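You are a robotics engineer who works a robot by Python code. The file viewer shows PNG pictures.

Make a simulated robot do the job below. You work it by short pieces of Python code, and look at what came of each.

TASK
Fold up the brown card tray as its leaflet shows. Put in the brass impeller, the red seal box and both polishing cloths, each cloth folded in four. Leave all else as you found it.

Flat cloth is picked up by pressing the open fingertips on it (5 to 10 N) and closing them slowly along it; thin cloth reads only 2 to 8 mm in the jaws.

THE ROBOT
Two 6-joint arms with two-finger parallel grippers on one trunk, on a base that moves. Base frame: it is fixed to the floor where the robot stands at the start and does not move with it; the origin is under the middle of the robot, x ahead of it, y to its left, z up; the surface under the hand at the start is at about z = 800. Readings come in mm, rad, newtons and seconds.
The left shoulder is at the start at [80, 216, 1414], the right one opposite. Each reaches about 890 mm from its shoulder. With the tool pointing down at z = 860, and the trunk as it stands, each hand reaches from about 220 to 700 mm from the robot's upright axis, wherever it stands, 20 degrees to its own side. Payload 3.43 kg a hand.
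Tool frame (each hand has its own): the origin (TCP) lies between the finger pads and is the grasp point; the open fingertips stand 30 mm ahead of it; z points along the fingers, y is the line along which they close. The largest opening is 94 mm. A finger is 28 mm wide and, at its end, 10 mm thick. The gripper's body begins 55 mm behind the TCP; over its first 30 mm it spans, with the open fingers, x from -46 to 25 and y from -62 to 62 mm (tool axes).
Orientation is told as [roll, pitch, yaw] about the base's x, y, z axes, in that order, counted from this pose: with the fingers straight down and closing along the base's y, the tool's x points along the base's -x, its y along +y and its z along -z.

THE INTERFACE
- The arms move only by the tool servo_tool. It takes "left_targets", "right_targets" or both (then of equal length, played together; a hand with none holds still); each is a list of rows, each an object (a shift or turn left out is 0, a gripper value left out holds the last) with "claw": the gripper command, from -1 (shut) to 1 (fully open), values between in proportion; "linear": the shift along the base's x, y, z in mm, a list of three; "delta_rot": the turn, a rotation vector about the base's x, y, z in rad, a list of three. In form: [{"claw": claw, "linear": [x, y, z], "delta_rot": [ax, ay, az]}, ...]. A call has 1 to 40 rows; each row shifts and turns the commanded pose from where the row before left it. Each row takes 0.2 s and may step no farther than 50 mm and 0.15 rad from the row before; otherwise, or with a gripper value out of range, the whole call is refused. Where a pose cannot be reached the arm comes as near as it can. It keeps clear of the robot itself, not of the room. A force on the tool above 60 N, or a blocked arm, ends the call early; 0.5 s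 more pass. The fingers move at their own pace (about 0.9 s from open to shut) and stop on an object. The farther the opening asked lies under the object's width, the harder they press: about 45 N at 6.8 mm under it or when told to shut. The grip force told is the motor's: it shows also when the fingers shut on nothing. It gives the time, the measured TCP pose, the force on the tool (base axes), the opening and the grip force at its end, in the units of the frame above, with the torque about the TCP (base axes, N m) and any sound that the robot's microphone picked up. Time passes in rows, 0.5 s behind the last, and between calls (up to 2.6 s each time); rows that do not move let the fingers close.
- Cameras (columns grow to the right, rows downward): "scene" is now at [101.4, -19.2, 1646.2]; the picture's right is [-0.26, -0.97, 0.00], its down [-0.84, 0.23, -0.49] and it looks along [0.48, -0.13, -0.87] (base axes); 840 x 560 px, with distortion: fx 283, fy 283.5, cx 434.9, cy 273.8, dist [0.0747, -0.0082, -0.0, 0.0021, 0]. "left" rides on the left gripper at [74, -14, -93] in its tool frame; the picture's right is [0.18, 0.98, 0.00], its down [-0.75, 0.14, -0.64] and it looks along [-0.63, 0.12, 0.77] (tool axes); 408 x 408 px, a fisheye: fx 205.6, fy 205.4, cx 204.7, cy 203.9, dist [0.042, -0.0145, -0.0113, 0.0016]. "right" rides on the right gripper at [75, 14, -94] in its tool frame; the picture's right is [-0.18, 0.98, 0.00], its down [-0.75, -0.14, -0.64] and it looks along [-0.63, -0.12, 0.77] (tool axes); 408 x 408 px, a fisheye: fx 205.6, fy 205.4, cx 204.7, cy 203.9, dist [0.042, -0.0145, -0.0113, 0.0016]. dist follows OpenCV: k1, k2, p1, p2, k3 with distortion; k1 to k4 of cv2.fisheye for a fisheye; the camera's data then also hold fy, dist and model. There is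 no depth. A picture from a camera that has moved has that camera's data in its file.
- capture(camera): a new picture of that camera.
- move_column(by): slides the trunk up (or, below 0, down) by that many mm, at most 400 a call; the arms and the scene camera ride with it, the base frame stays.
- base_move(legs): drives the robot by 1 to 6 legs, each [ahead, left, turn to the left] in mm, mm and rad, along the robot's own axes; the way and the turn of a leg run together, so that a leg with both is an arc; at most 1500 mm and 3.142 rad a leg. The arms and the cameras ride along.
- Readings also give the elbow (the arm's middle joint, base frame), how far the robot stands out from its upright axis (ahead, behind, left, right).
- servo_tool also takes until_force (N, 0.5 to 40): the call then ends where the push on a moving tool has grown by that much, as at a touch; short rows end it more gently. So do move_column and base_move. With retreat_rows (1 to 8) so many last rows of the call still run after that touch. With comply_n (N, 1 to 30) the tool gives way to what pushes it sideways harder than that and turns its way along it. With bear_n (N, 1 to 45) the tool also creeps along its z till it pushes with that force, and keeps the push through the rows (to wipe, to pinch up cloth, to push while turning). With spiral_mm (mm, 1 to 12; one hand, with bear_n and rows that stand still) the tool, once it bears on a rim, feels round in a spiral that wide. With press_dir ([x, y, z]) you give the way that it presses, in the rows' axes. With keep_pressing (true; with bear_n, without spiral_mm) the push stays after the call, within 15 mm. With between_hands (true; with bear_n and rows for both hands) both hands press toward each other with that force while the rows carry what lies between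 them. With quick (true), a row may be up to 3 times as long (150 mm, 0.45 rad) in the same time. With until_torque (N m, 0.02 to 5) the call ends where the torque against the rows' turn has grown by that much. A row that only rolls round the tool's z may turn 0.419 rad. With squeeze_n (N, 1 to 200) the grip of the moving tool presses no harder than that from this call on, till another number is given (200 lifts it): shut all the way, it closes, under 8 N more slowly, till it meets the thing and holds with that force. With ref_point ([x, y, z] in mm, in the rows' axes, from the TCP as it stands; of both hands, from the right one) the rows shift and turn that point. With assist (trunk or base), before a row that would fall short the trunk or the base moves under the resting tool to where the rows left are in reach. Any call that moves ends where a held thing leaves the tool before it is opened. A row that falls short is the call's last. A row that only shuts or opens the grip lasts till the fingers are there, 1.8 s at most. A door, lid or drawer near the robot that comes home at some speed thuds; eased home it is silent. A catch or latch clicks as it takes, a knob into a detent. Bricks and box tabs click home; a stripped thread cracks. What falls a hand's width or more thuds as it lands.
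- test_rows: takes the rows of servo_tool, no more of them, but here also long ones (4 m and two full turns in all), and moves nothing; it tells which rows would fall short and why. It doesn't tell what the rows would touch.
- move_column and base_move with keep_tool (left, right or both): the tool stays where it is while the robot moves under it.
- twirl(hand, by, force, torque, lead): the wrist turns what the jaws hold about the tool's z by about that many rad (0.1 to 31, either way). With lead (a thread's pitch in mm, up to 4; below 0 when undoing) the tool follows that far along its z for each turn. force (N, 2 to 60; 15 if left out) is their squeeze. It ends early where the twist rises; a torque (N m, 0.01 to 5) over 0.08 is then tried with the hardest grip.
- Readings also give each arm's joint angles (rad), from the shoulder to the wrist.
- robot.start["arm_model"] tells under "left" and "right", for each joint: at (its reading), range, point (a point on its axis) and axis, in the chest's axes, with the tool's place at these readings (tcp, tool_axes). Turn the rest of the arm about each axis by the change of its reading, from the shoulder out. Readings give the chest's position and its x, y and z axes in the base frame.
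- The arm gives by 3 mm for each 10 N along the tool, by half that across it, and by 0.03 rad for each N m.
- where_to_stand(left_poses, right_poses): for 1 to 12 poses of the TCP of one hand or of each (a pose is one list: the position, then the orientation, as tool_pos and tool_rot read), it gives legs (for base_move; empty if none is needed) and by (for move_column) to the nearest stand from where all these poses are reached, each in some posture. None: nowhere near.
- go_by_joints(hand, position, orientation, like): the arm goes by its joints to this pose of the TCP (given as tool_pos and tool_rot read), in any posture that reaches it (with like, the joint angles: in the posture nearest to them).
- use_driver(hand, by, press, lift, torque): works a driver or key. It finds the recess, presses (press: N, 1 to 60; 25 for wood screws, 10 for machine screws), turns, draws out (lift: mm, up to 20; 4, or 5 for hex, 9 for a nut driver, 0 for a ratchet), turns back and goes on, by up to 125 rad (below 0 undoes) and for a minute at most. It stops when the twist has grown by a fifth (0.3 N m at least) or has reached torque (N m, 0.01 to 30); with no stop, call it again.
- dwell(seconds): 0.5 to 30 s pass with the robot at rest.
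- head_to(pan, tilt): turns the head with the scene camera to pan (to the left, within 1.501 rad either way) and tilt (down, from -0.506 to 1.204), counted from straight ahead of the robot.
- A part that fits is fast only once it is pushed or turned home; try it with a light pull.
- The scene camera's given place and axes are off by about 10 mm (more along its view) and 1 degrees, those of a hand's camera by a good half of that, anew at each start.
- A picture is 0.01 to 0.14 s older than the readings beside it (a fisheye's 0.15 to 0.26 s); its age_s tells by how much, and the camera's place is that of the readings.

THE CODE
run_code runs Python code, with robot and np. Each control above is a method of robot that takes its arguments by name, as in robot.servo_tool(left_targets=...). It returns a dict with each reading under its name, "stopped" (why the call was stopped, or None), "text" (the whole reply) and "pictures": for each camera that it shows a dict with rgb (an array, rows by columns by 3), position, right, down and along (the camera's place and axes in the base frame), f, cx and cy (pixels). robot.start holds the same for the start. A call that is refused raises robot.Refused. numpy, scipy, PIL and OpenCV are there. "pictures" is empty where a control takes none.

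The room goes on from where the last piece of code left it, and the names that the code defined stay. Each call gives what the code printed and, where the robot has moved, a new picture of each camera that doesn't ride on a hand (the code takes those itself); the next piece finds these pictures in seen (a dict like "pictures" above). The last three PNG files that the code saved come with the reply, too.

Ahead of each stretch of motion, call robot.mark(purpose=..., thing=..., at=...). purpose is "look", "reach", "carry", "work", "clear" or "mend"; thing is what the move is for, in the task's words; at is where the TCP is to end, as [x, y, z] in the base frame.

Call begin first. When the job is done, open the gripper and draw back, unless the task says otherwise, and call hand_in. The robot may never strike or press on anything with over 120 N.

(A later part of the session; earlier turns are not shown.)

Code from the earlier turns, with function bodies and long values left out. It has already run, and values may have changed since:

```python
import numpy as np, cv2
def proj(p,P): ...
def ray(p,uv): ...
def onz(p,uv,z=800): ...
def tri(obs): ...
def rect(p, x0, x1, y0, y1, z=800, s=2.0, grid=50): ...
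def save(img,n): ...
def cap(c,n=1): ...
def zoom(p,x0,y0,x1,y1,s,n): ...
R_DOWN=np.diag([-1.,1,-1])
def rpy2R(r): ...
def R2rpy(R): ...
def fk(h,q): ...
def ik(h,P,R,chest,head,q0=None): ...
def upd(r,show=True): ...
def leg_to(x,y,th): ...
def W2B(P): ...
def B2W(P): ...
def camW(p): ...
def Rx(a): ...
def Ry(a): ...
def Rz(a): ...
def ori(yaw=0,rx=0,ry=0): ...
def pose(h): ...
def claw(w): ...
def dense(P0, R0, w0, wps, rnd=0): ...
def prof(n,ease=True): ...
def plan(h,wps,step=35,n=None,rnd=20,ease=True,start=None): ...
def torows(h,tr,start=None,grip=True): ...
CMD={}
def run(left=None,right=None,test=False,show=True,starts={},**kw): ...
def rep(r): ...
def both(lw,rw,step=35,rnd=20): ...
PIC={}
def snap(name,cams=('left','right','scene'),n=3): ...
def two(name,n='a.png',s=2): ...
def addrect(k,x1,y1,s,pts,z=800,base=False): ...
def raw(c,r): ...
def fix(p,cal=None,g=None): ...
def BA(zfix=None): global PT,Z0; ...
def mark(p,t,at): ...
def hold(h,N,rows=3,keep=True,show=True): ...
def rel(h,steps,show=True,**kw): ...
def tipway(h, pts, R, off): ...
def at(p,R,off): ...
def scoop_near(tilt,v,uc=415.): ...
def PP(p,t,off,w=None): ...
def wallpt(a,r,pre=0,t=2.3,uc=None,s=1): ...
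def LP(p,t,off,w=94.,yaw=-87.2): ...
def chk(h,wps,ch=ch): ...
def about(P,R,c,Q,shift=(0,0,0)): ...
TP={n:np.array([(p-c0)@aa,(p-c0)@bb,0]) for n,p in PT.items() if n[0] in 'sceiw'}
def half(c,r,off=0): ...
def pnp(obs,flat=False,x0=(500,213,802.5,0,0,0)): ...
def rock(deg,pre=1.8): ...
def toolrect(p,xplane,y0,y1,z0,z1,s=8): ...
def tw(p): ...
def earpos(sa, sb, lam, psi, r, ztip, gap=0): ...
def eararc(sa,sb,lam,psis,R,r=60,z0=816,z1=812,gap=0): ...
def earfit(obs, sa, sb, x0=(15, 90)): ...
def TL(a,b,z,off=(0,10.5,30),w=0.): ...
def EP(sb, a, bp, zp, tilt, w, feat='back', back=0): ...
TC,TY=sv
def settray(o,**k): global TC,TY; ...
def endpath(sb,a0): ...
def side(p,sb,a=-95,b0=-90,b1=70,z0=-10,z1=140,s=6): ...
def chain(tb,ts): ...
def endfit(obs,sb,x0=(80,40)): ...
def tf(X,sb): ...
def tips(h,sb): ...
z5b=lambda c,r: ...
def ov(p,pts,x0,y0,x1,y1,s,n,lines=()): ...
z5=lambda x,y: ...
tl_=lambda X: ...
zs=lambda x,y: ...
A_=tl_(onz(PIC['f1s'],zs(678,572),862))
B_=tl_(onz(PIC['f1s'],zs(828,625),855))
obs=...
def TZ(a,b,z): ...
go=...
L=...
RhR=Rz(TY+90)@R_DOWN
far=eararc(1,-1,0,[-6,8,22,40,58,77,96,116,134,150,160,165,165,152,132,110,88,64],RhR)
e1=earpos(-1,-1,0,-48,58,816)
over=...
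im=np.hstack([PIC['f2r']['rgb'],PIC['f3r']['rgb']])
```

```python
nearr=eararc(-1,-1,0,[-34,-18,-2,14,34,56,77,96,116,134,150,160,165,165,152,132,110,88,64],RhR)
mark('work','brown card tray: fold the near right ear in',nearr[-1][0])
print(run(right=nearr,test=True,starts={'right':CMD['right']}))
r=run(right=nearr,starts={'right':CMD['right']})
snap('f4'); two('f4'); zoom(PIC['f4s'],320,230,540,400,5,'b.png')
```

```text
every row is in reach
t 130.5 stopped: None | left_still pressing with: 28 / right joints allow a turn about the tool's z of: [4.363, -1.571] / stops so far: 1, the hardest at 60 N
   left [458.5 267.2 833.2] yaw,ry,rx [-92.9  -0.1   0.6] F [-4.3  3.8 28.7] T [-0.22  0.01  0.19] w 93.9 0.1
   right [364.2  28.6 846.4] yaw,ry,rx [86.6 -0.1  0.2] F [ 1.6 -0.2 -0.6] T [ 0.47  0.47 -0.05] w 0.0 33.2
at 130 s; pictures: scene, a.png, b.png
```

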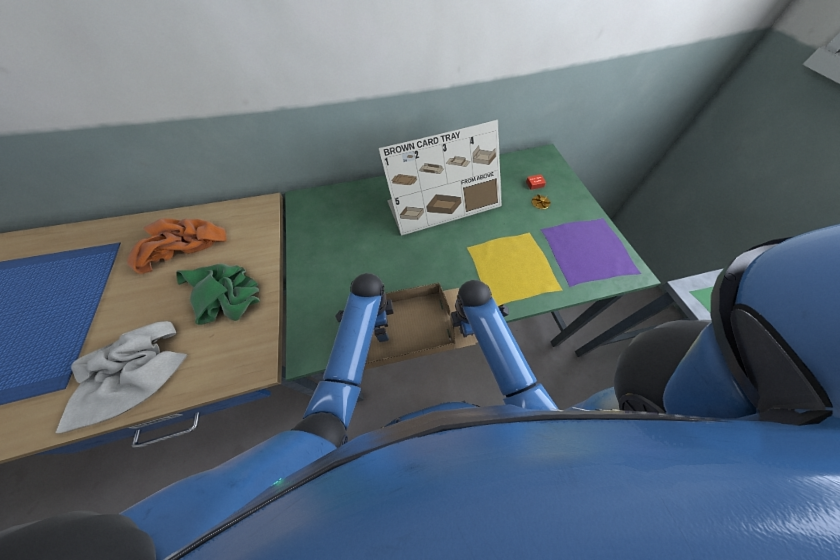

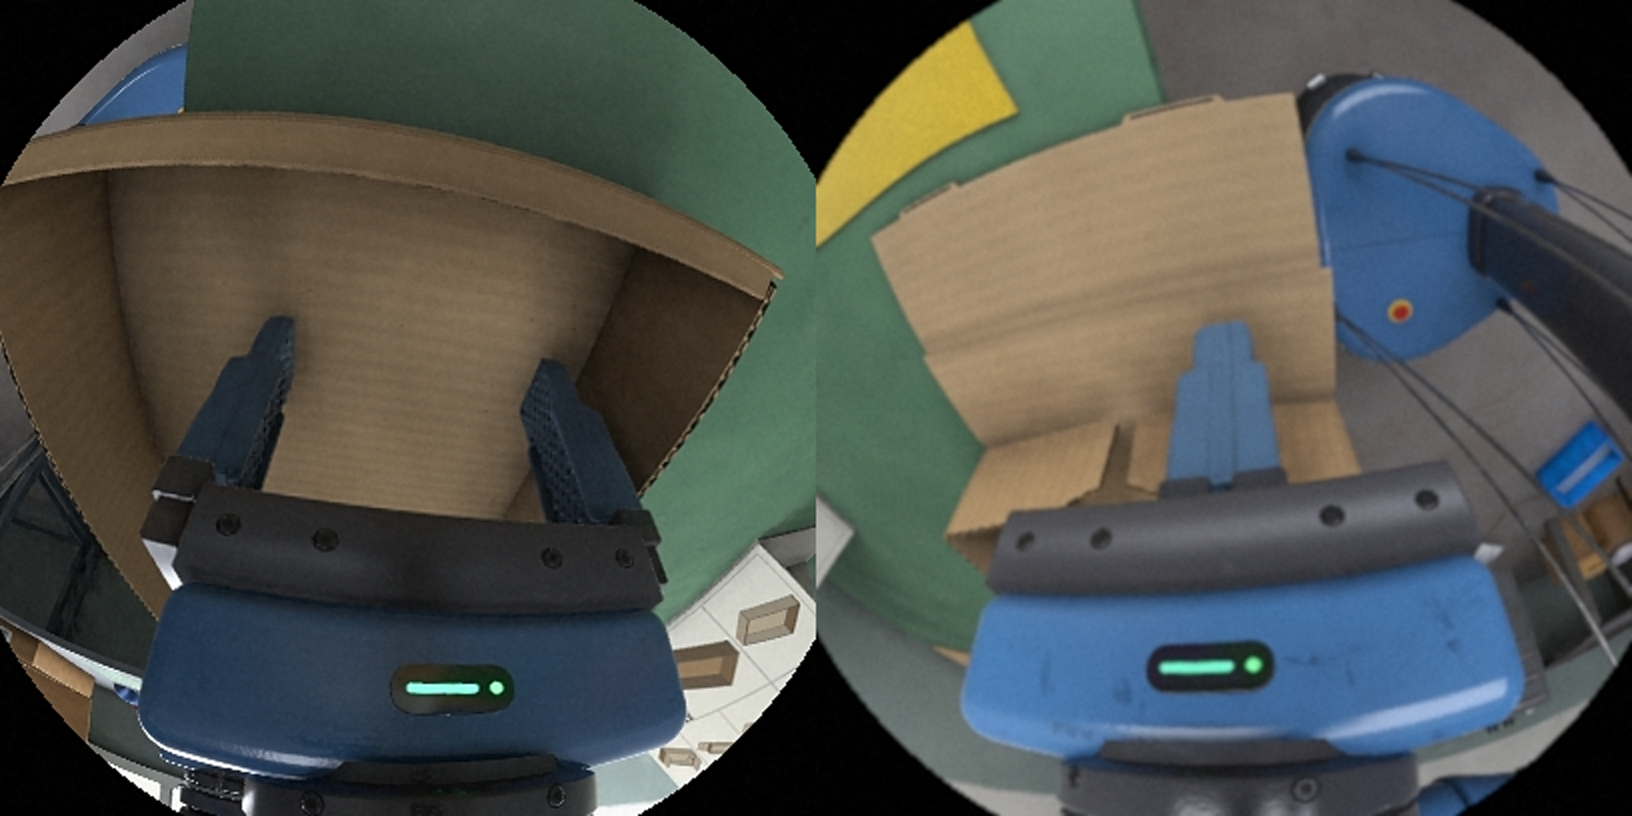

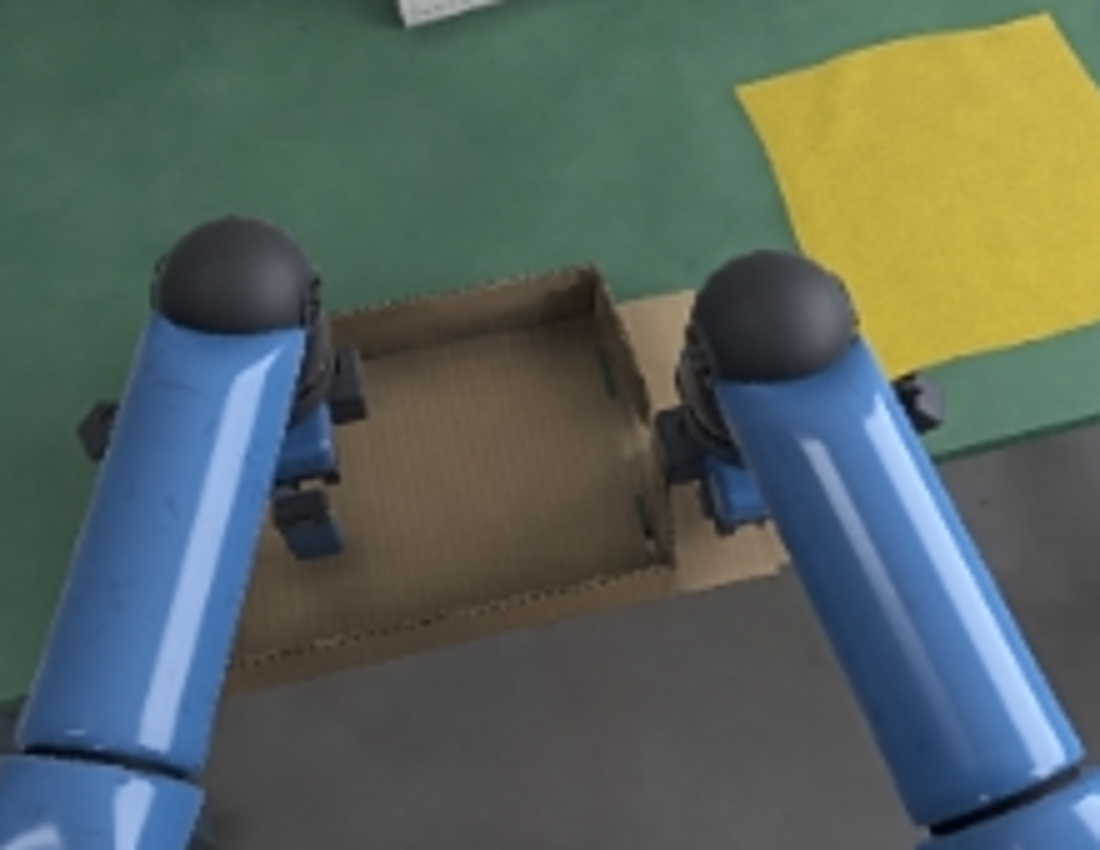

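```python
for n_,uv in (('iRN',half(1293,94,816)),('iRF',half(872,238,816))):
    print(n_,(proj(fix(PIC['f4r']),tw(TP[n_]))[0]-uv).round(1),tl_(onz(fix(PIC['f4r']),uv,802.5)).round(1))
print('edge',onz(fix(PIC['f4r']),half(1165,100,816),800),onz(fix(PIC['f4r']),half(1137,5,816),800))
a0=-82
A,B,Cc=endpath(-1,a0)
pre1=EP(-1,a0,143,22,25,0); pre2=EP(-1,a0,143,-11,25,0)
P0,R0_,_=CMD['right']
mid=(TZ(-70,-250,862),Rx(10)@Rz(TY+45)@R_DOWN,0)
ap=plan('right',[mid,pre1],step=42,start=CMD['right'],rnd=15,ease=False)+[EP(-1,a0,143,2,25,0),EP(-1,a0,140,-11,25,0)]
for x in ap+A:
    P,R,w=x; print(P.round(),[tf(P+R@[i*13.5,j*10.5,30],-1).round().tolist() for i,j in((1,1),(-1,1),(1,-1),(-1,-1))])
Cr=[EP(-1,-18,-12,97,20,56,'pad'),EP(-1,-10,-22,87,17,52,'pad')]
Dr=[EP(-1,-5,-27,77,12,46,'pad'),EP(-1,-3,-29,68,6,42,'pad'),EP(-1,-3,-29,58,1,40,'pad'),EP(-1,-3,-28.5,48,0,39,'pad')]
for x in B[-2:]+Cr+Dr:
    P,R,w=x; print('Ib',tf(P+R@[0,w/2+10.5,30],-1).round(),'Ip',tf(P+R@[0,w/2,30],-1).round(),'Op',tf(P+R@[0,-w/2,30],-1).round(),'Op+40',tf(P+R@[0,-w/2,-10],-1).round(),'body',tf(P+R@[0,62,-55],-1).round())
print(run(right=ap+A+B+Cr+Dr,test=True,starts={'right':CMD['right']}))
```

```text
iRN [ 3.8 -0.1] [ -89.  -275.8    0. ]
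iRF [ 2.2 -1.9] [  95.3 -275.2    0. ]
edge [[362.83 -66.66 800.  ]] [[ 362.37 -104.17  800.  ]]
[359.  18. 849.] [[-69.0, 65.0, 19.0], [-65.0, 38.0, 19.0], [-48.0, 68.0, 18.0], [-44.0, 41.0, 19.0]]
[355.   8. 851.] [[-73.0, 73.0, 21.0], [-66.0, 47.0, 22.0], [-53.0, 79.0, 20.0], [-46.0, 53.0, 22.0]]
[352.  -3. 854.] [[-77.0, 81.0, 24.0], [-67.0, 56.0, 26.0], [-58.0, 89.0, 23.0], [-47.0, 64.0, 25.0]]
[348. -14. 857.] [[-81.0, 89.0, 27.0], [-67.0, 66.0, 29.0], [-63.0, 99.0, 25.0], [-49.0, 76.0, 27.0]]
[345. -24. 860.] [[-85.0, 97.0, 30.0], [-68.0, 76.0, 32.0], [-68.0, 110.0, 27.0], [-51.0, 88.0, 30.0]]
[342. -35. 862.] [[-87.0, 104.0, 32.0], [-68.0, 86.0, 35.0], [-73.0, 119.0, 29.0], [-53.0, 100.0, 32.0]]
[339. -44. 859.] [[-90.0, 111.0, 30.0], [-68.0, 95.0, 33.0], [-77.0, 127.0, 26.0], [-56.0, 111.0, 29.0]]
[336. -54. 856.] [[-92.0, 117.0, 28.0], [-68.0, 104.0, 31.0], [-82.0, 134.0, 23.0], [-58.0, 121.0, 26.0]]
[334. -63. 853.] [[-93.0, 123.0, 27.0], [-68.0, 113.0, 29.0], [-86.0, 142.0, 20.0], [-61.0, 132.0, 23.0]]
[331. -73. 850.] [[-95.0, 130.0, 25.0], [-68.0, 123.0, 27.0], [-89.0, 149.0, 18.0], [-63.0, 142.0, 20.0]]
[329. -82. 848.] [[-95.0, 136.0, 23.0], [-68.0, 133.0, 24.0], [-93.0, 155.0, 15.0], [-66.0, 152.0, 16.0]]
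[326. -92. 845.] [[-96.0, 143.0, 22.0], [-69.0, 143.0, 22.0], [-96.0, 162.0, 13.0], [-69.0, 162.0, 13.0]]
[326. -92. 825.] [[-96.0, 143.0, 2.0], [-69.0, 143.0, 2.0], [-96.0, 162.0, -7.0], [-68.0, 162.0, -7.0]]
[326. -89. 812.] [[-95.0, 140.0, -11.0], [-68.0, 140.0, -11.0], [-96.0, 159.0, -20.0], [-68.0, 159.0, -20.0]]
[327. -75. 812.] [[-95.0, 127.0, -11.0], [-68.0, 127.0, -11.0], [-96.0, 146.0, -20.0], [-68.0, 146.0, -20.0]]
[327. -75. 820.] [[-96.0, 126.0, -3.0], [-69.0, 126.0, -3.0], [-96.0, 145.0, -12.0], [-68.0, 145.0, -12.0]]
[327. -73. 834.] [[-95.0, 125.0, 11.0], [-68.0, 125.0, 11.0], [-96.0, 144.0, 2.0], [-68.0, 144.0, 2.0]]
[330. -68. 853.] [[-94.0, 119.0, 30.0], [-66.0, 119.0, 30.0], [-94.0, 138.0, 21.0], [-66.0, 138.0, 21.0]]
[331. -57. 873.] [[-93.0, 109.0, 50.0], [-66.0, 109.0, 50.0], [-93.0, 128.0, 41.0], [-66.0, 128.0, 41.0]]
Ib [-50.  16. 105.] Ip [-50.  26. 101.] Op [-50.  80.  82.] Op+40 [-50.  94. 119.] body [-50.  24. 193.]
Ib [-32.  -4. 105.] Ip [-32.   6. 101.] Op [-32.  60.  82.] Op+40 [-32.  74. 119.] body [-32.   4. 193.]
Ib [-18. -22. 101.] Ip [-18. -12.  97.] Op [-18.  41.  78.] Op+40 [-18.  54. 115.] body [-18. -15. 189.]
Ib [-10. -32.  90.] Ip [-10. -22.  87.] Op [-10.  28.  72.] Op+40 [-10.  39. 110.] body [-10. -32. 179.]
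Ib [ -5. -37.  79.] Ip [ -5. -27.  77.] Op [-5. 18. 67.] Op+40 [ -5.  26. 107.] body [ -5. -47. 168.]
Ib [ -3. -39.  69.] Ip [ -3. -29.  68.] Op [-3. 13. 64.] Op+40 [ -3.  17. 103.] body [ -3. -61. 157.]
Ib [ -3. -39.  58.] Ip [ -3. -29.  58.] Op [-3. 11. 57.] Op+40 [-3. 12. 97.] body [ -3. -70. 144.]
Ib [ -3. -39.  48.] Ip [ -3. -28.  48.] Op [-3. 11. 48.] Op+40 [-3. 11. 88.] body [ -3. -71. 133.]
every row is in reach
at 130 s; pictures: scene
```

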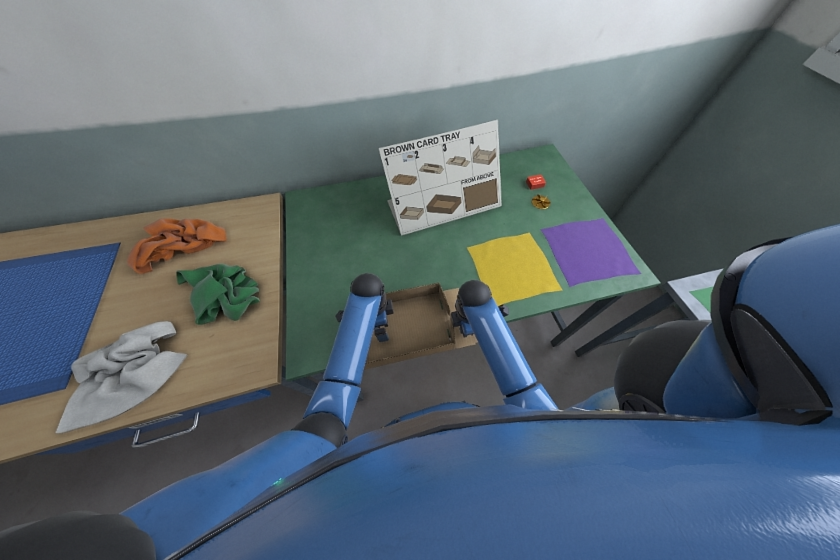

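```python
mark('reach','brown card tray: right end flap',A[0][0])
r=run(right=ap+A[:1],starts={'right':CMD['right']},show=False)
mark('work','brown card tray: raise the right end wall',B[-1][0])
r=run(right=A[1:],starts={'right':CMD['right']})
snap('f5'); two('f5'); zoom(PIC['f5s'],320,230,540,400,5,'b.png')
```

```text
t 135.1 stopped: None | left_still pressing with: 28 / right joints allow a turn about the tool's z of: [3.316, -2.618] / stops so far: 1, the hardest at 60 N
   left [458.6 267.  833.2] yaw,ry,rx [-92.8  -0.1   0.6] F [-2.4  4.4 27.6] T [-0.21  0.04  0.24] w 93.9 0.0
   right [331.2 -58.9 873.6] yaw,ry,rx [-2.8 -1.4 23.9] F [-5.  -3.3 -0.8] T [ 0.35  0.18 -0.07] w 0.0 33.0
at 135 s; pictures: scene, a.png, b.png
```

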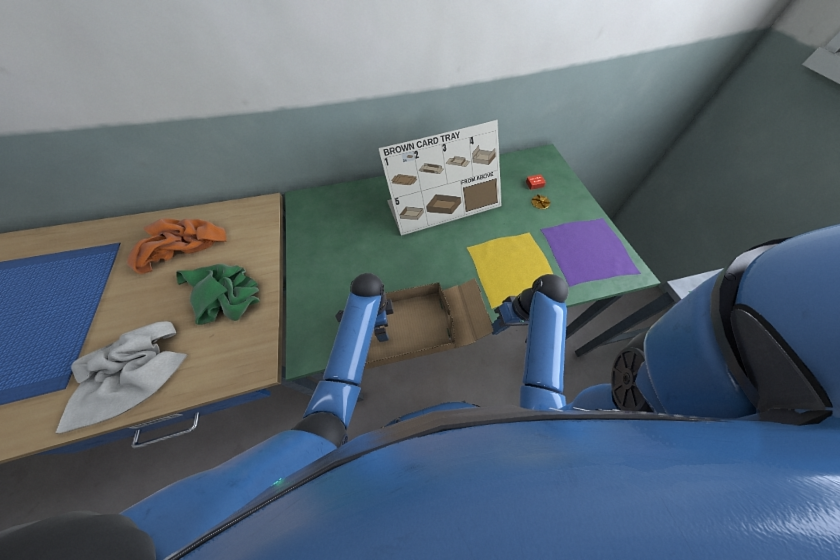

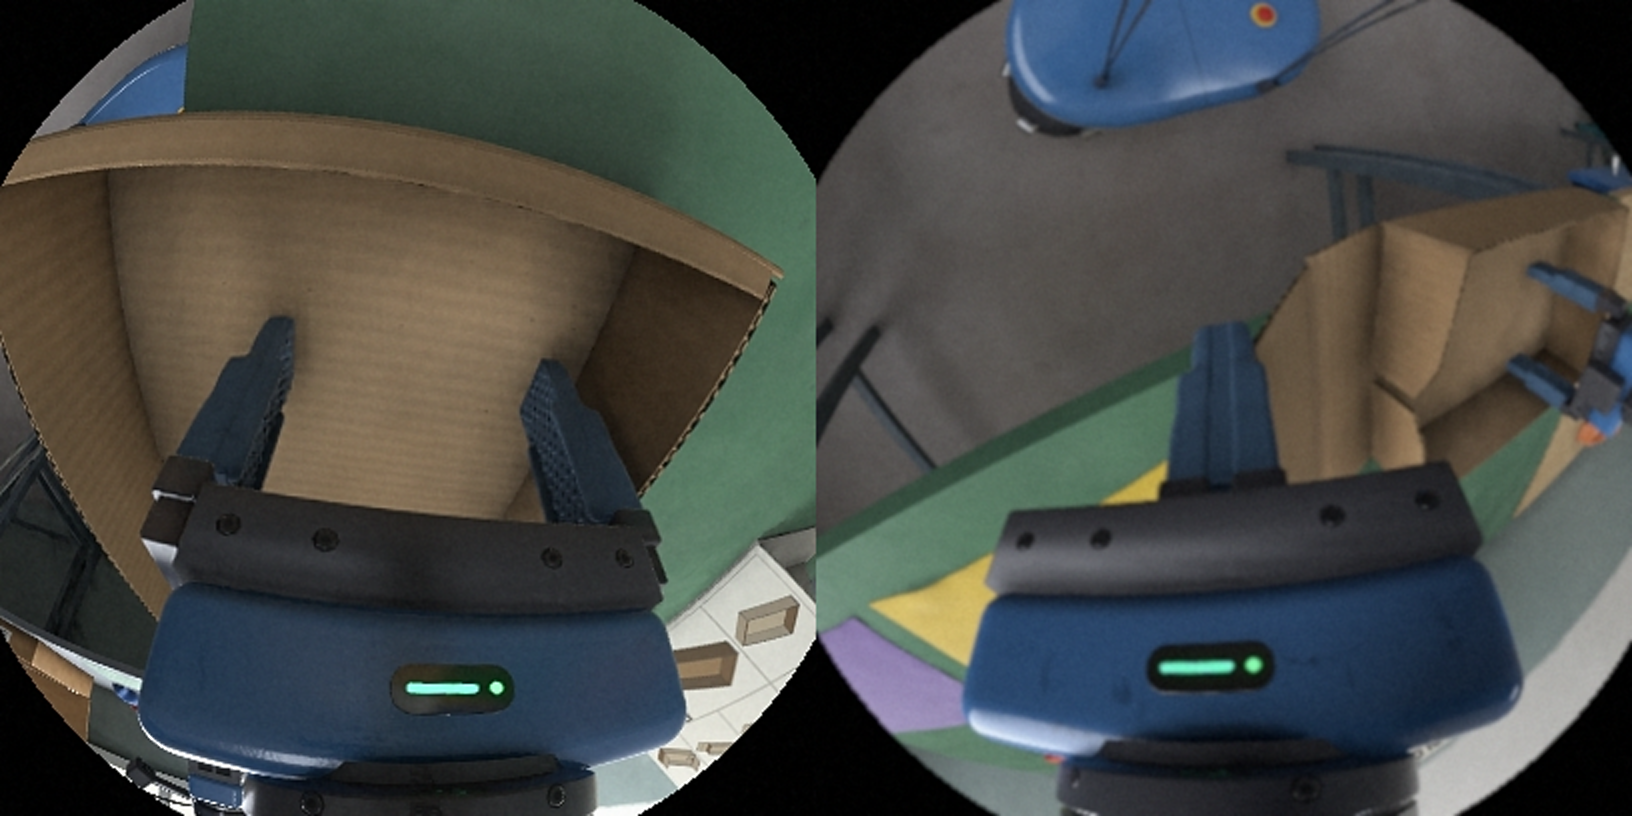

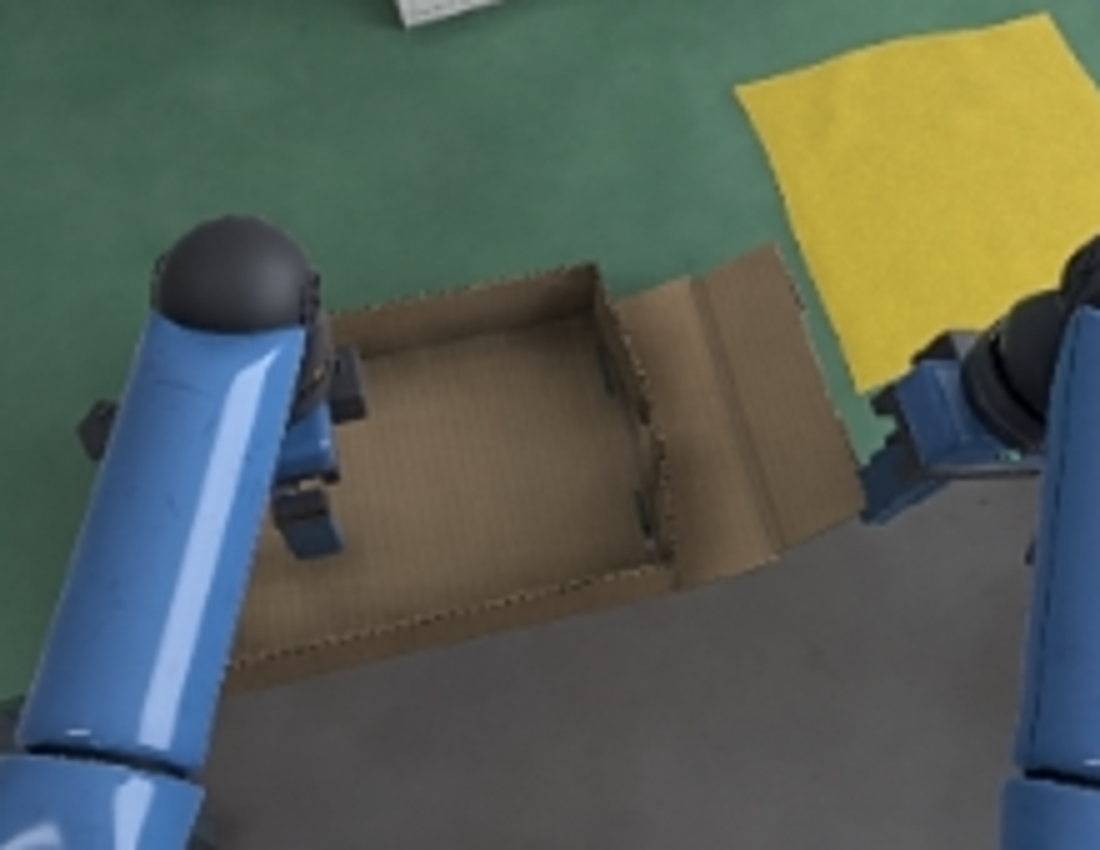

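```python
r=run(right=B,starts={'right':CMD['right']}); tips('right',-1)
snap('f6'); two('f6'); zoom(PIC['f6s'],320,230,540,400,5,'b.png')
```

```text
t 136.7 stopped: None | left_still pressing with: 28 / right joints allow a turn about the tool's z of: [2.967, -2.967] / stops so far: 1, the hardest at 60 N
   left [458.8 267.  833.2] yaw,ry,rx [-92.7  -0.1   0.5] F [-2.4  3.  27.7] T [-0.19  0.03  0.3 ] w 93.9 0.0
   right [385.2  27.2 919.9] yaw,ry,rx [-3.  -1.1 20. ] F [ 0.7 -0.9 -0.5] T [0.28 0.5  0.3 ] w 58.2 0.0
I back [-30.5  -4.3 105.3] I pad [-30.4   5.6 101.7] O pad [-30.2  60.3  81.8]
at 137 s; pictures: scene, a.png, b.png
```

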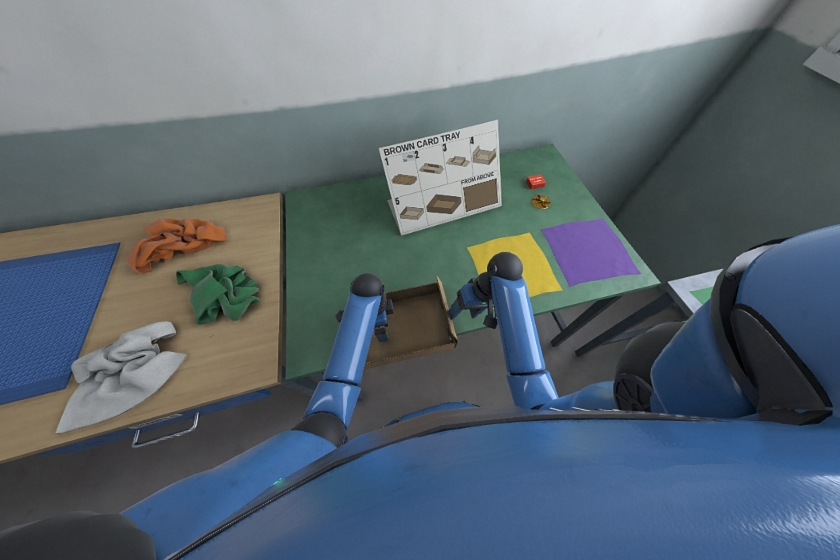

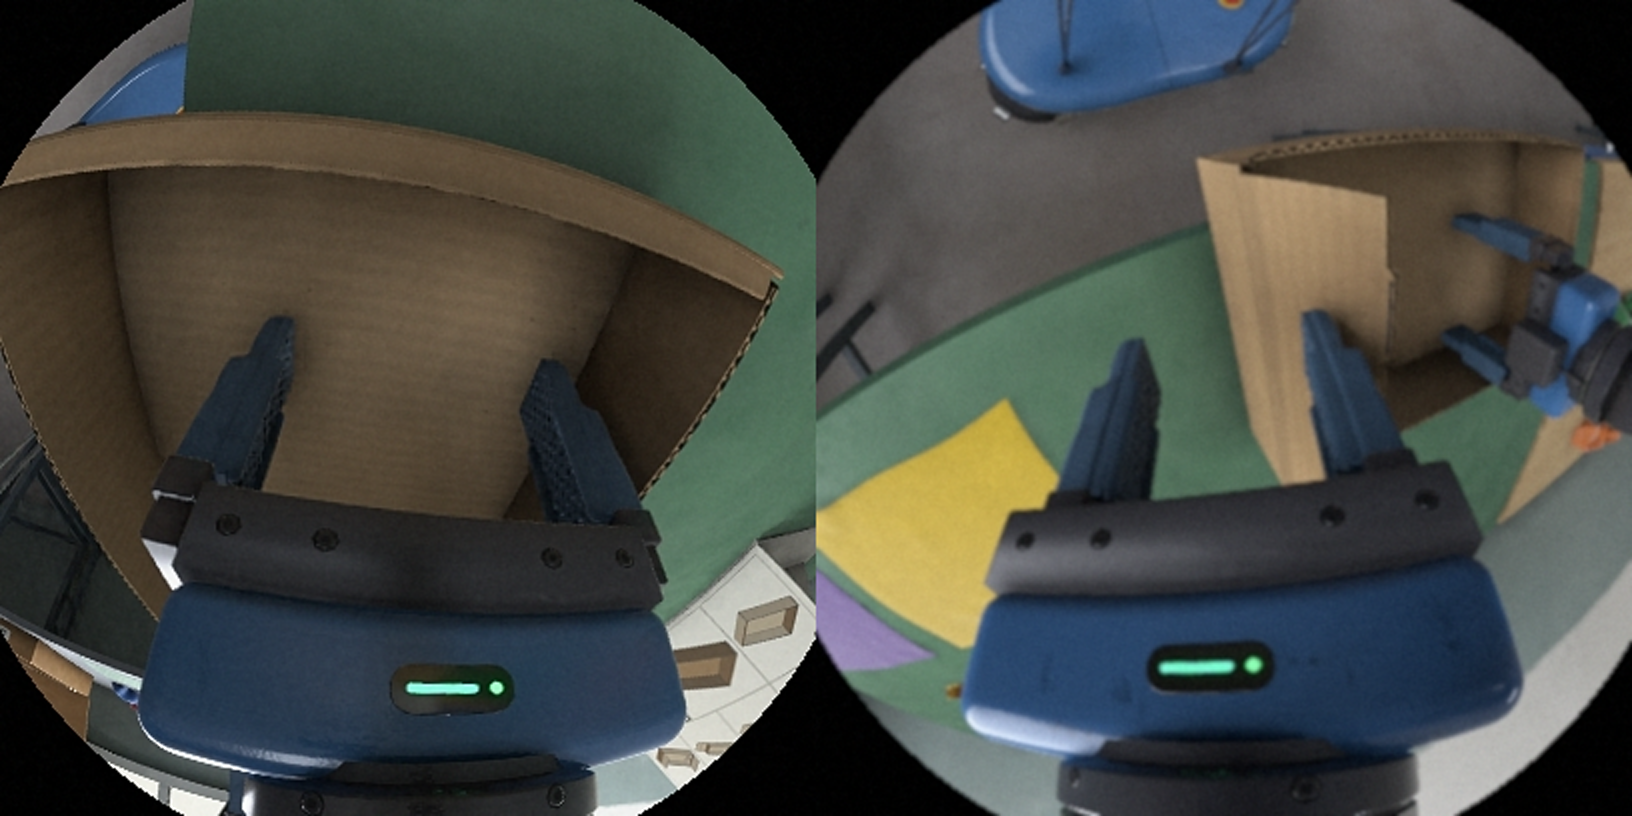

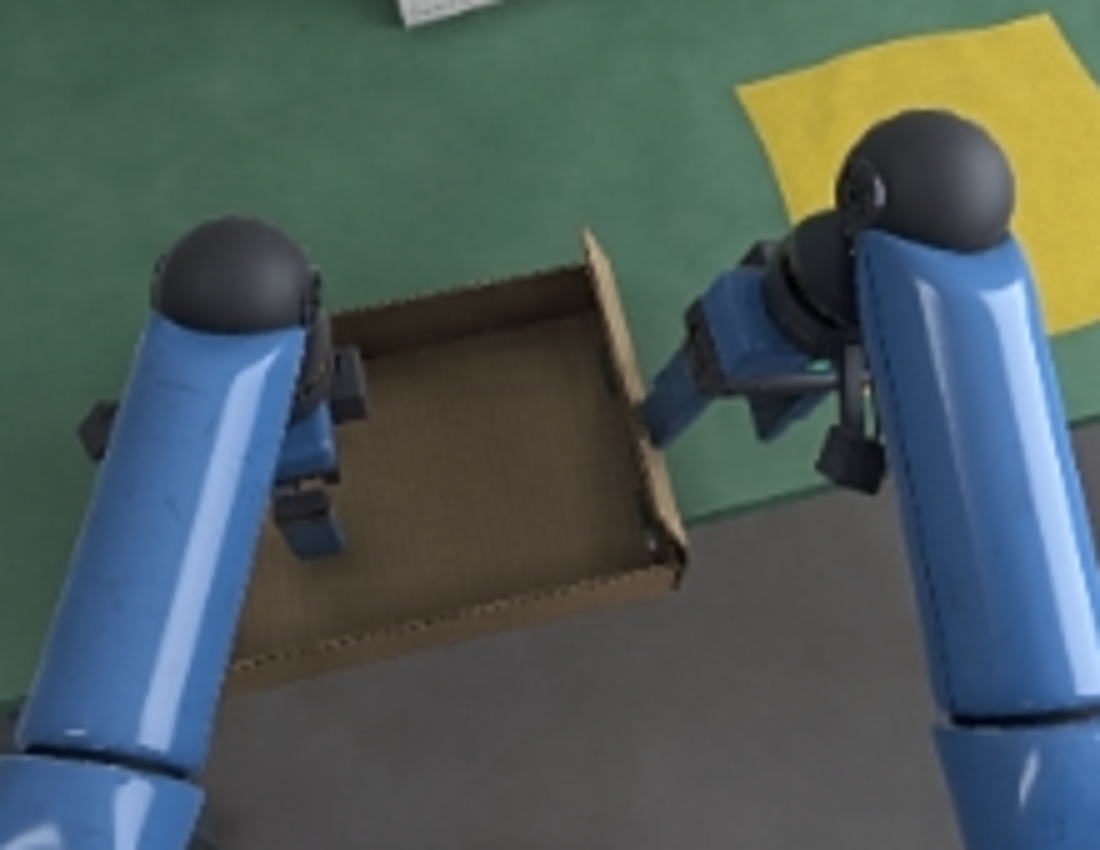

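```python
x=endfit([('f6r',0,-98,half(1197,158,816)),('f6r',1,-98,half(1240,167,816)),('f6r',3,-90,half(1386,197,816))],-1)
zoom(PIC['f6r'],170,50,330,200,6,'a.png')
```

```text
outer 83.6 spine 21.2 rms 2.49 [[0.0, 1.3], [7.1, 64.9], [6.7, 70.6], [-9.4, 131.0]]
at 137 s; pictures: a.png
```

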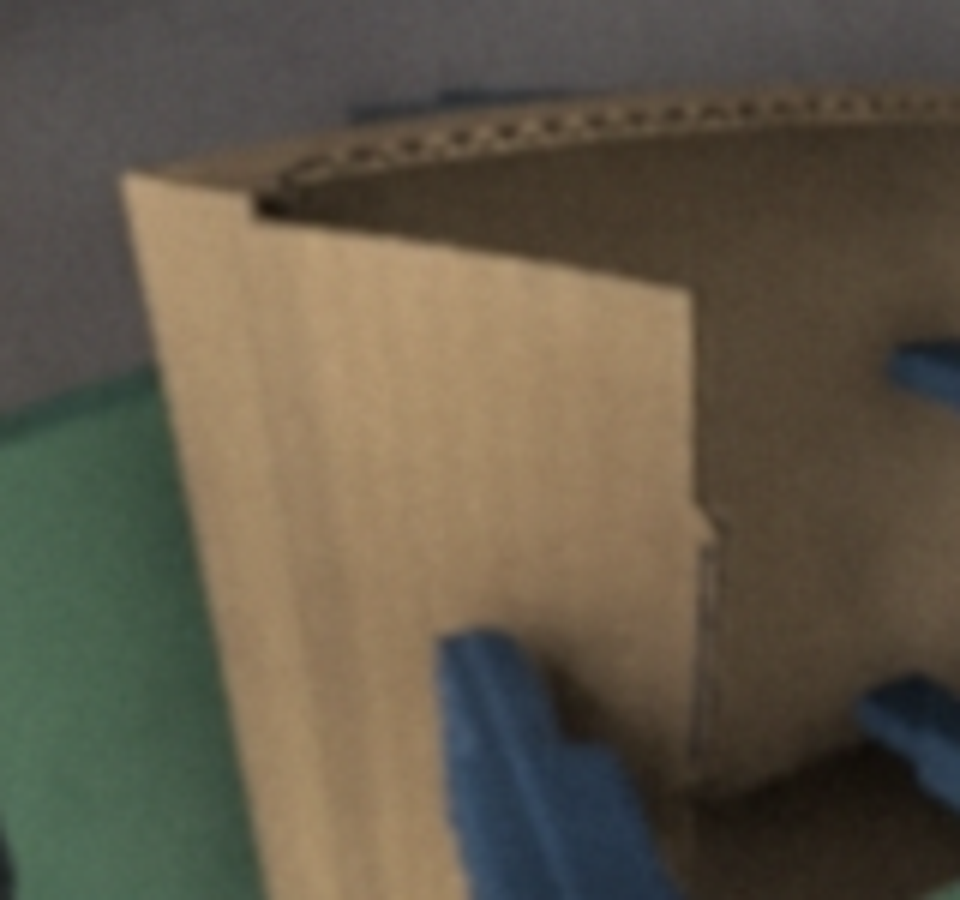

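```python
Cr=[EP(-1,-20,-10,97,20,56,'pad'),EP(-1,-12,-20,87,17,53,'pad'),EP(-1,-6,-26,77,12,48,'pad'),EP(-1,-3,-28.5,69,6,44,'pad')]
mark('work','brown card tray: roll the right inner wall over',Cr[-1][0])
r=run(right=Cr,starts={'right':CMD['right']}); tips('right',-1)
snap('f7'); two('f7'); zoom(PIC['f7r'],140,30,300,180,6,'b.png')
```

```text
t 138.4 stopped: None | left_still pressing with: 28 / right joints allow a turn about the tool's z of: [2.618, -3.142] / stops so far: 1, the hardest at 60 N
   left [458.8 267.  833.2] yaw,ry,rx [-92.7  -0.1   0.5] F [-2.1  2.9 27.2] T [-0.2   0.04  0.29] w 93.9 0.0
   right [416.6  72.1 898.2] yaw,ry,rx [-3.  -0.6  6.3] F [-3.8 -1.9  3.8] T [0.36 0.37 0.26] w 45.8 0.1
I back [ -1.7 -40.   72. ] I pad [ -1.6 -29.6  70.9] O pad [-1.3 16.  65.9]
at 138 s; pictures: scene, a.png, b.png
```

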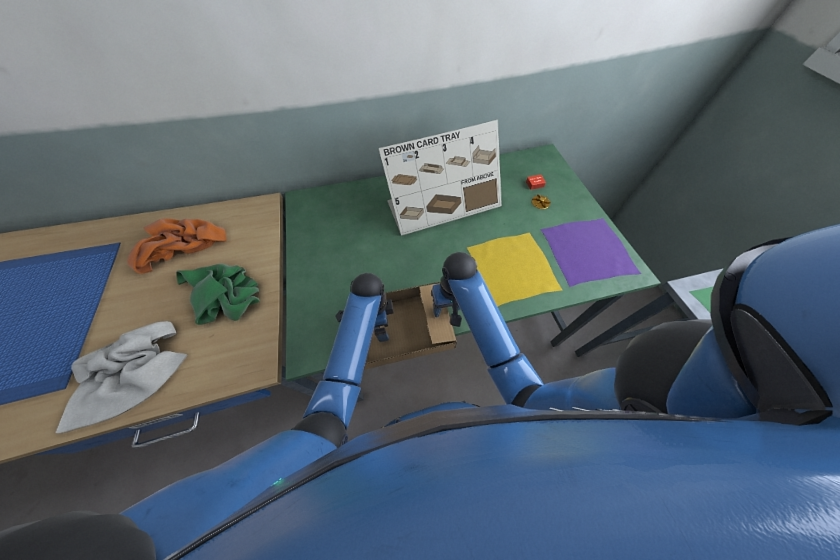

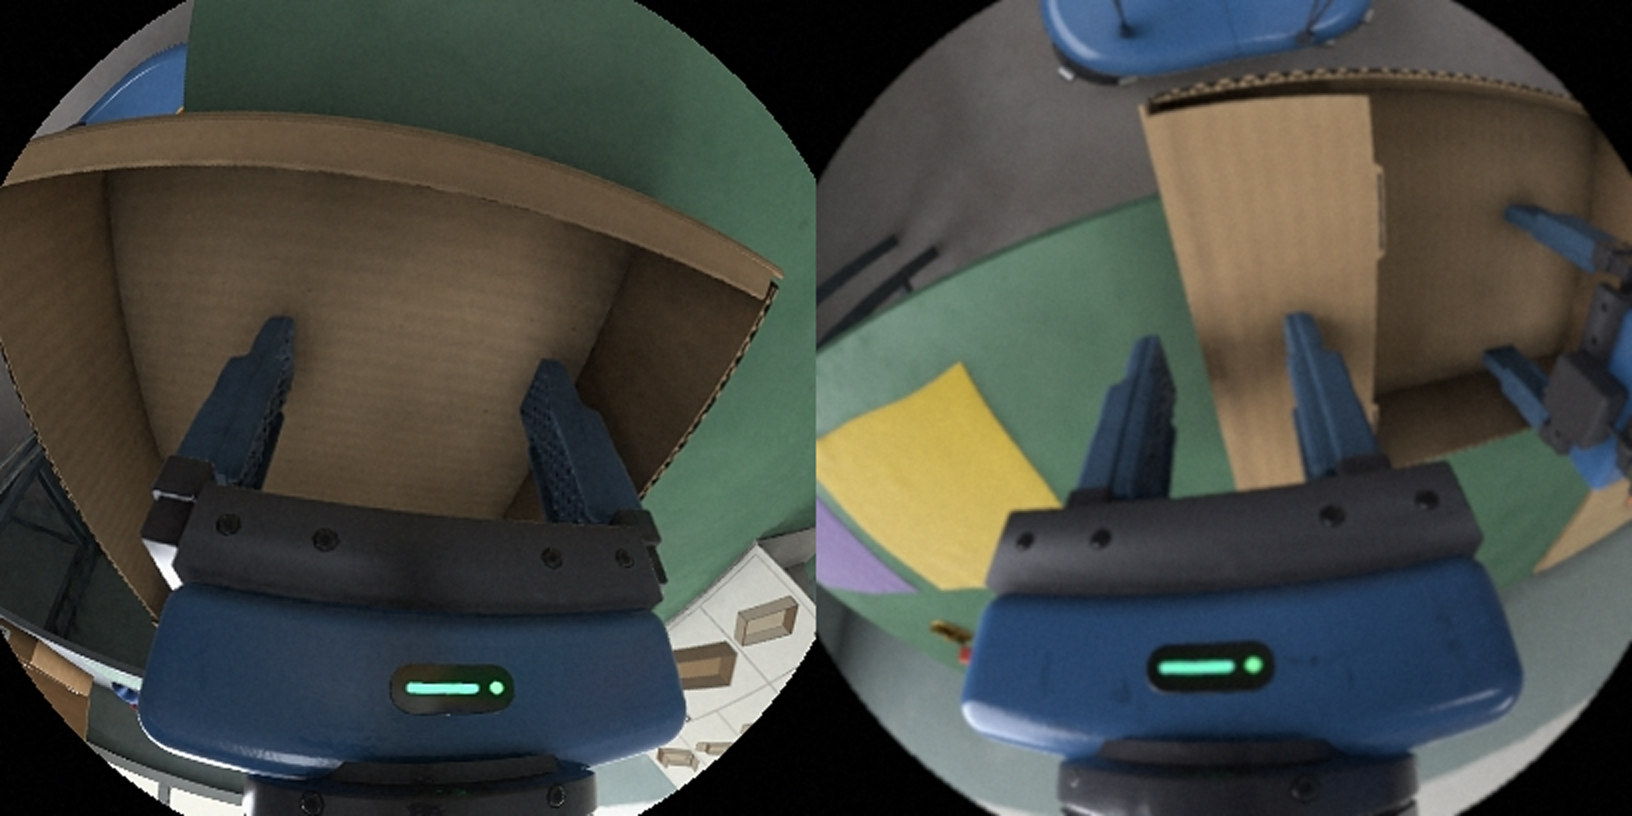

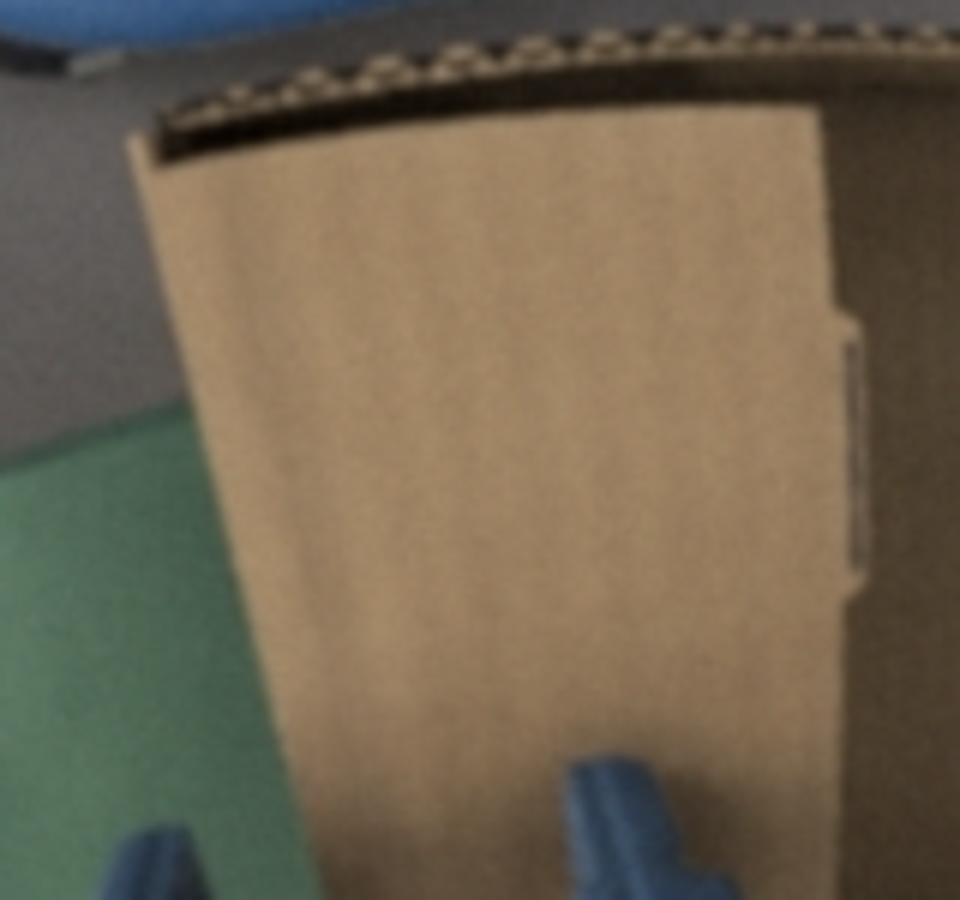

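```python
Dr=[EP(-1,-3,-29,58,2,42,'pad'),EP(-1,-3,-28.5,47,0,39,'pad'),EP(-1,-3,-28,35,0,36,'pad'),EP(-1,-3,-27.5,23,0,33,'pad')]
mark('work','brown card tray: press the right inner wall home',EP(-1,-3,-3,9,0,0,'mid')[0])
r=run(right=Dr,starts={'right':CMD['right']},until_force=22); tips('right',-1)
if r['stopped'] is None:
    W1=[EP(-1,-3,-10.2,15,0,33,'mid'),EP(-1,-3,-9,9.5,0,33,'mid'),EP(-1,-3,-6,9.5,0,0,'mid'),EP(-1,-3,-3,10.5,0,0,'mid')]+[EP(-1,-3,-2.8,11,0,0,'mid')]*3
    r=run(right=W1,starts={'right':CMD['right']},squeeze_n=45); tips('right',-1)
snap('f8'); two('f8'); zoom(PIC['f8r'],130,30,250,190,6,'b.png')
```

```text
t 140.8 stopped: stopped in row 4 (right hand): the force on the tool changed by as much as was asked; the commanded pose now lies on the row's line, as far along as the tool got | left_still pressing with: 28 / right joints allow a turn about the tool's z of: [2.618, -3.316] / stops so far: 1, the hardest at 60 N / stopped in row 4 (right hand): the force on the tool changed by as much as was asked; the commanded pose now lies on the row's line, as far along as the tool got
   left [458.9 266.9 833.2] yaw,ry,rx [-92.7  -0.1   0.5] F [-1.5  2.4 26.9] T [-0.18  0.03  0.31] w 93.9 0.0
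   right [420.9  80.7 869.8] yaw,ry,rx [-3.1 -0.5  0.1] F [-1.3 -1.8  2. ] T [ 0.56  0.25 -0.06] w 33.4 2.3
I back [  2.4 -39.6  39.9] I pad [  2.4 -29.1  39.9] O pad [ 2.6  4.3 39.8]
at 141 s; pictures: scene, a.png, b.png
```

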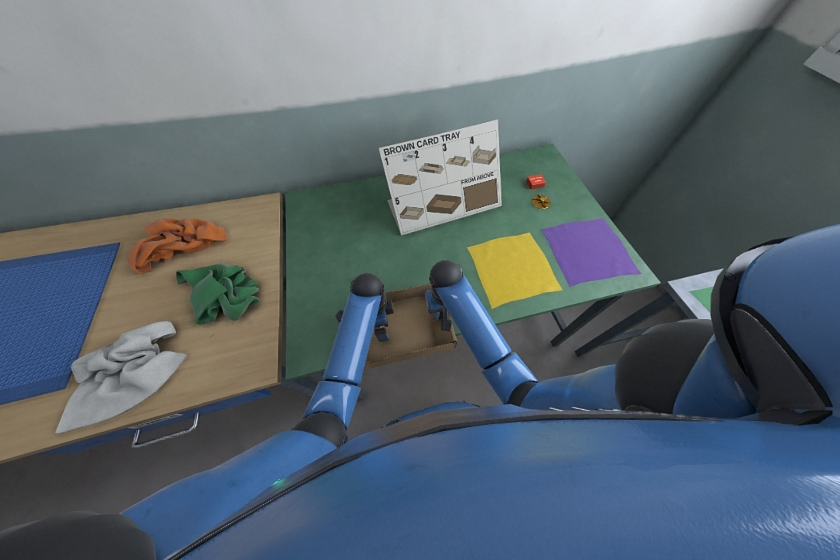

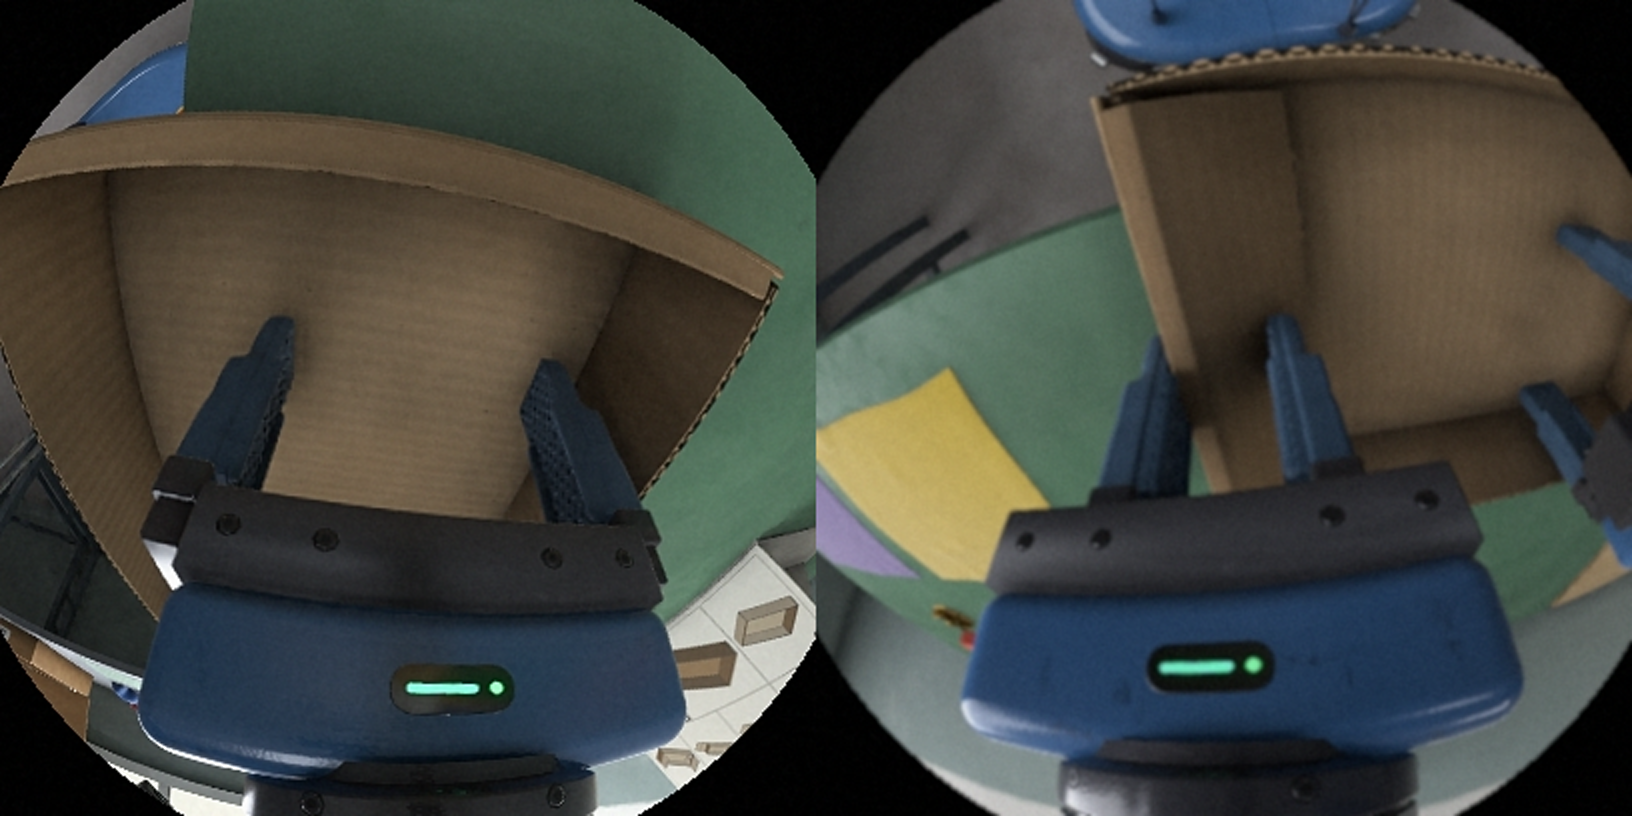

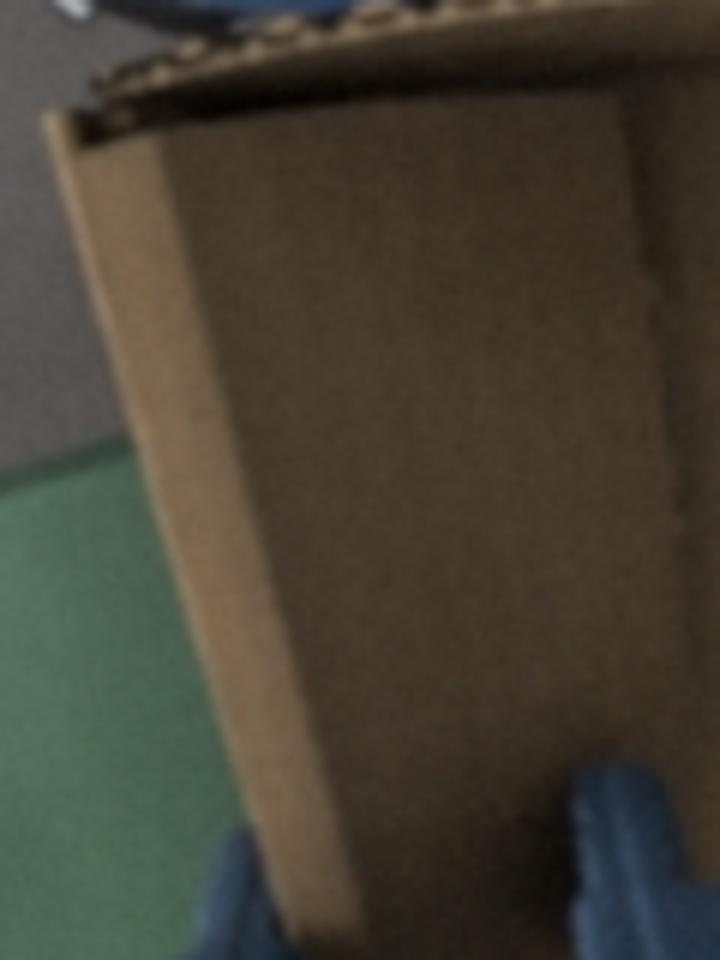

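```python
Dr=[EP(-1,0,-29,39,0,39,'pad'),EP(-1,0,-28.5,29,0,39,'pad'),EP(-1,0,-27,18,0,34,'pad')]
r=run(right=Dr,until_force=25); tips('right',-1)
if r['stopped'] is None:
    W1=[EP(-1,0,-9,10,0,34,'mid'),EP(-1,0,-7,9.5,0,0,'mid'),EP(-1,0,-3.5,10.5,0,0,'mid')]+[EP(-1,0,-2.8,11,0,0,'mid')]*3
    r=run(right=W1,starts={'right':CMD['right']},squeeze_n=45); tips('right',-1)
snap('f9'); two('f9'); zoom(PIC['f9r'],130,30,250,190,6,'b.png')
```

```text
t 142.3 stopped: None | left_still pressing with: 28 / right joints allow a turn about the tool's z of: [2.618, -3.316] / stops so far: 1, the hardest at 60 N
   left [459.  266.9 833.2] yaw,ry,rx [-92.7  -0.1   0.5] F [-4.3  1.1 27.6] T [-0.22  0.02  0.29] w 93.9 0.1
   right [419.1  78.7 847.8] yaw,ry,rx [-3.4 -0.4  0.2] F [2.4 3.3 2.6] T [0.33 0.44 0.  ] w 35.9 1.0
I back [  0.8 -38.8  17.9] I pad [  0.8 -28.3  17.9] O pad [ 0.7  7.6 17.7]
t 143.6 stopped: None | left_mean force: [-2.07, 4.68, 27.38] / left_still pressing with: 28 / right_mean force: [1.11, -2.14, 2.55] / right joints allow a turn about the tool's z of: [2.618, -3.142] / stops so far: 1, the hardest at 60 N
   left [459.2 267.5 833.2] yaw,ry,rx [-92.9  -0.1   0.5] F [-3.7  3.3 27.5] T [-0.15 -0.    0.2 ] w 93.9 0.0
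   right [417.6  70.6 839.9] yaw,ry,rx [-3.2 -0.5 -0. ] F [ 1.7 -1.6  2.5] T [0.26 0.32 0.08] w 12.7 44.8
I back [ -0.3 -19.    9.9] I pad [-0.3 -8.5  9.9] O pad [-0.2  4.2  9.9]
at 144 s; pictures: scene, a.png, b.png
```

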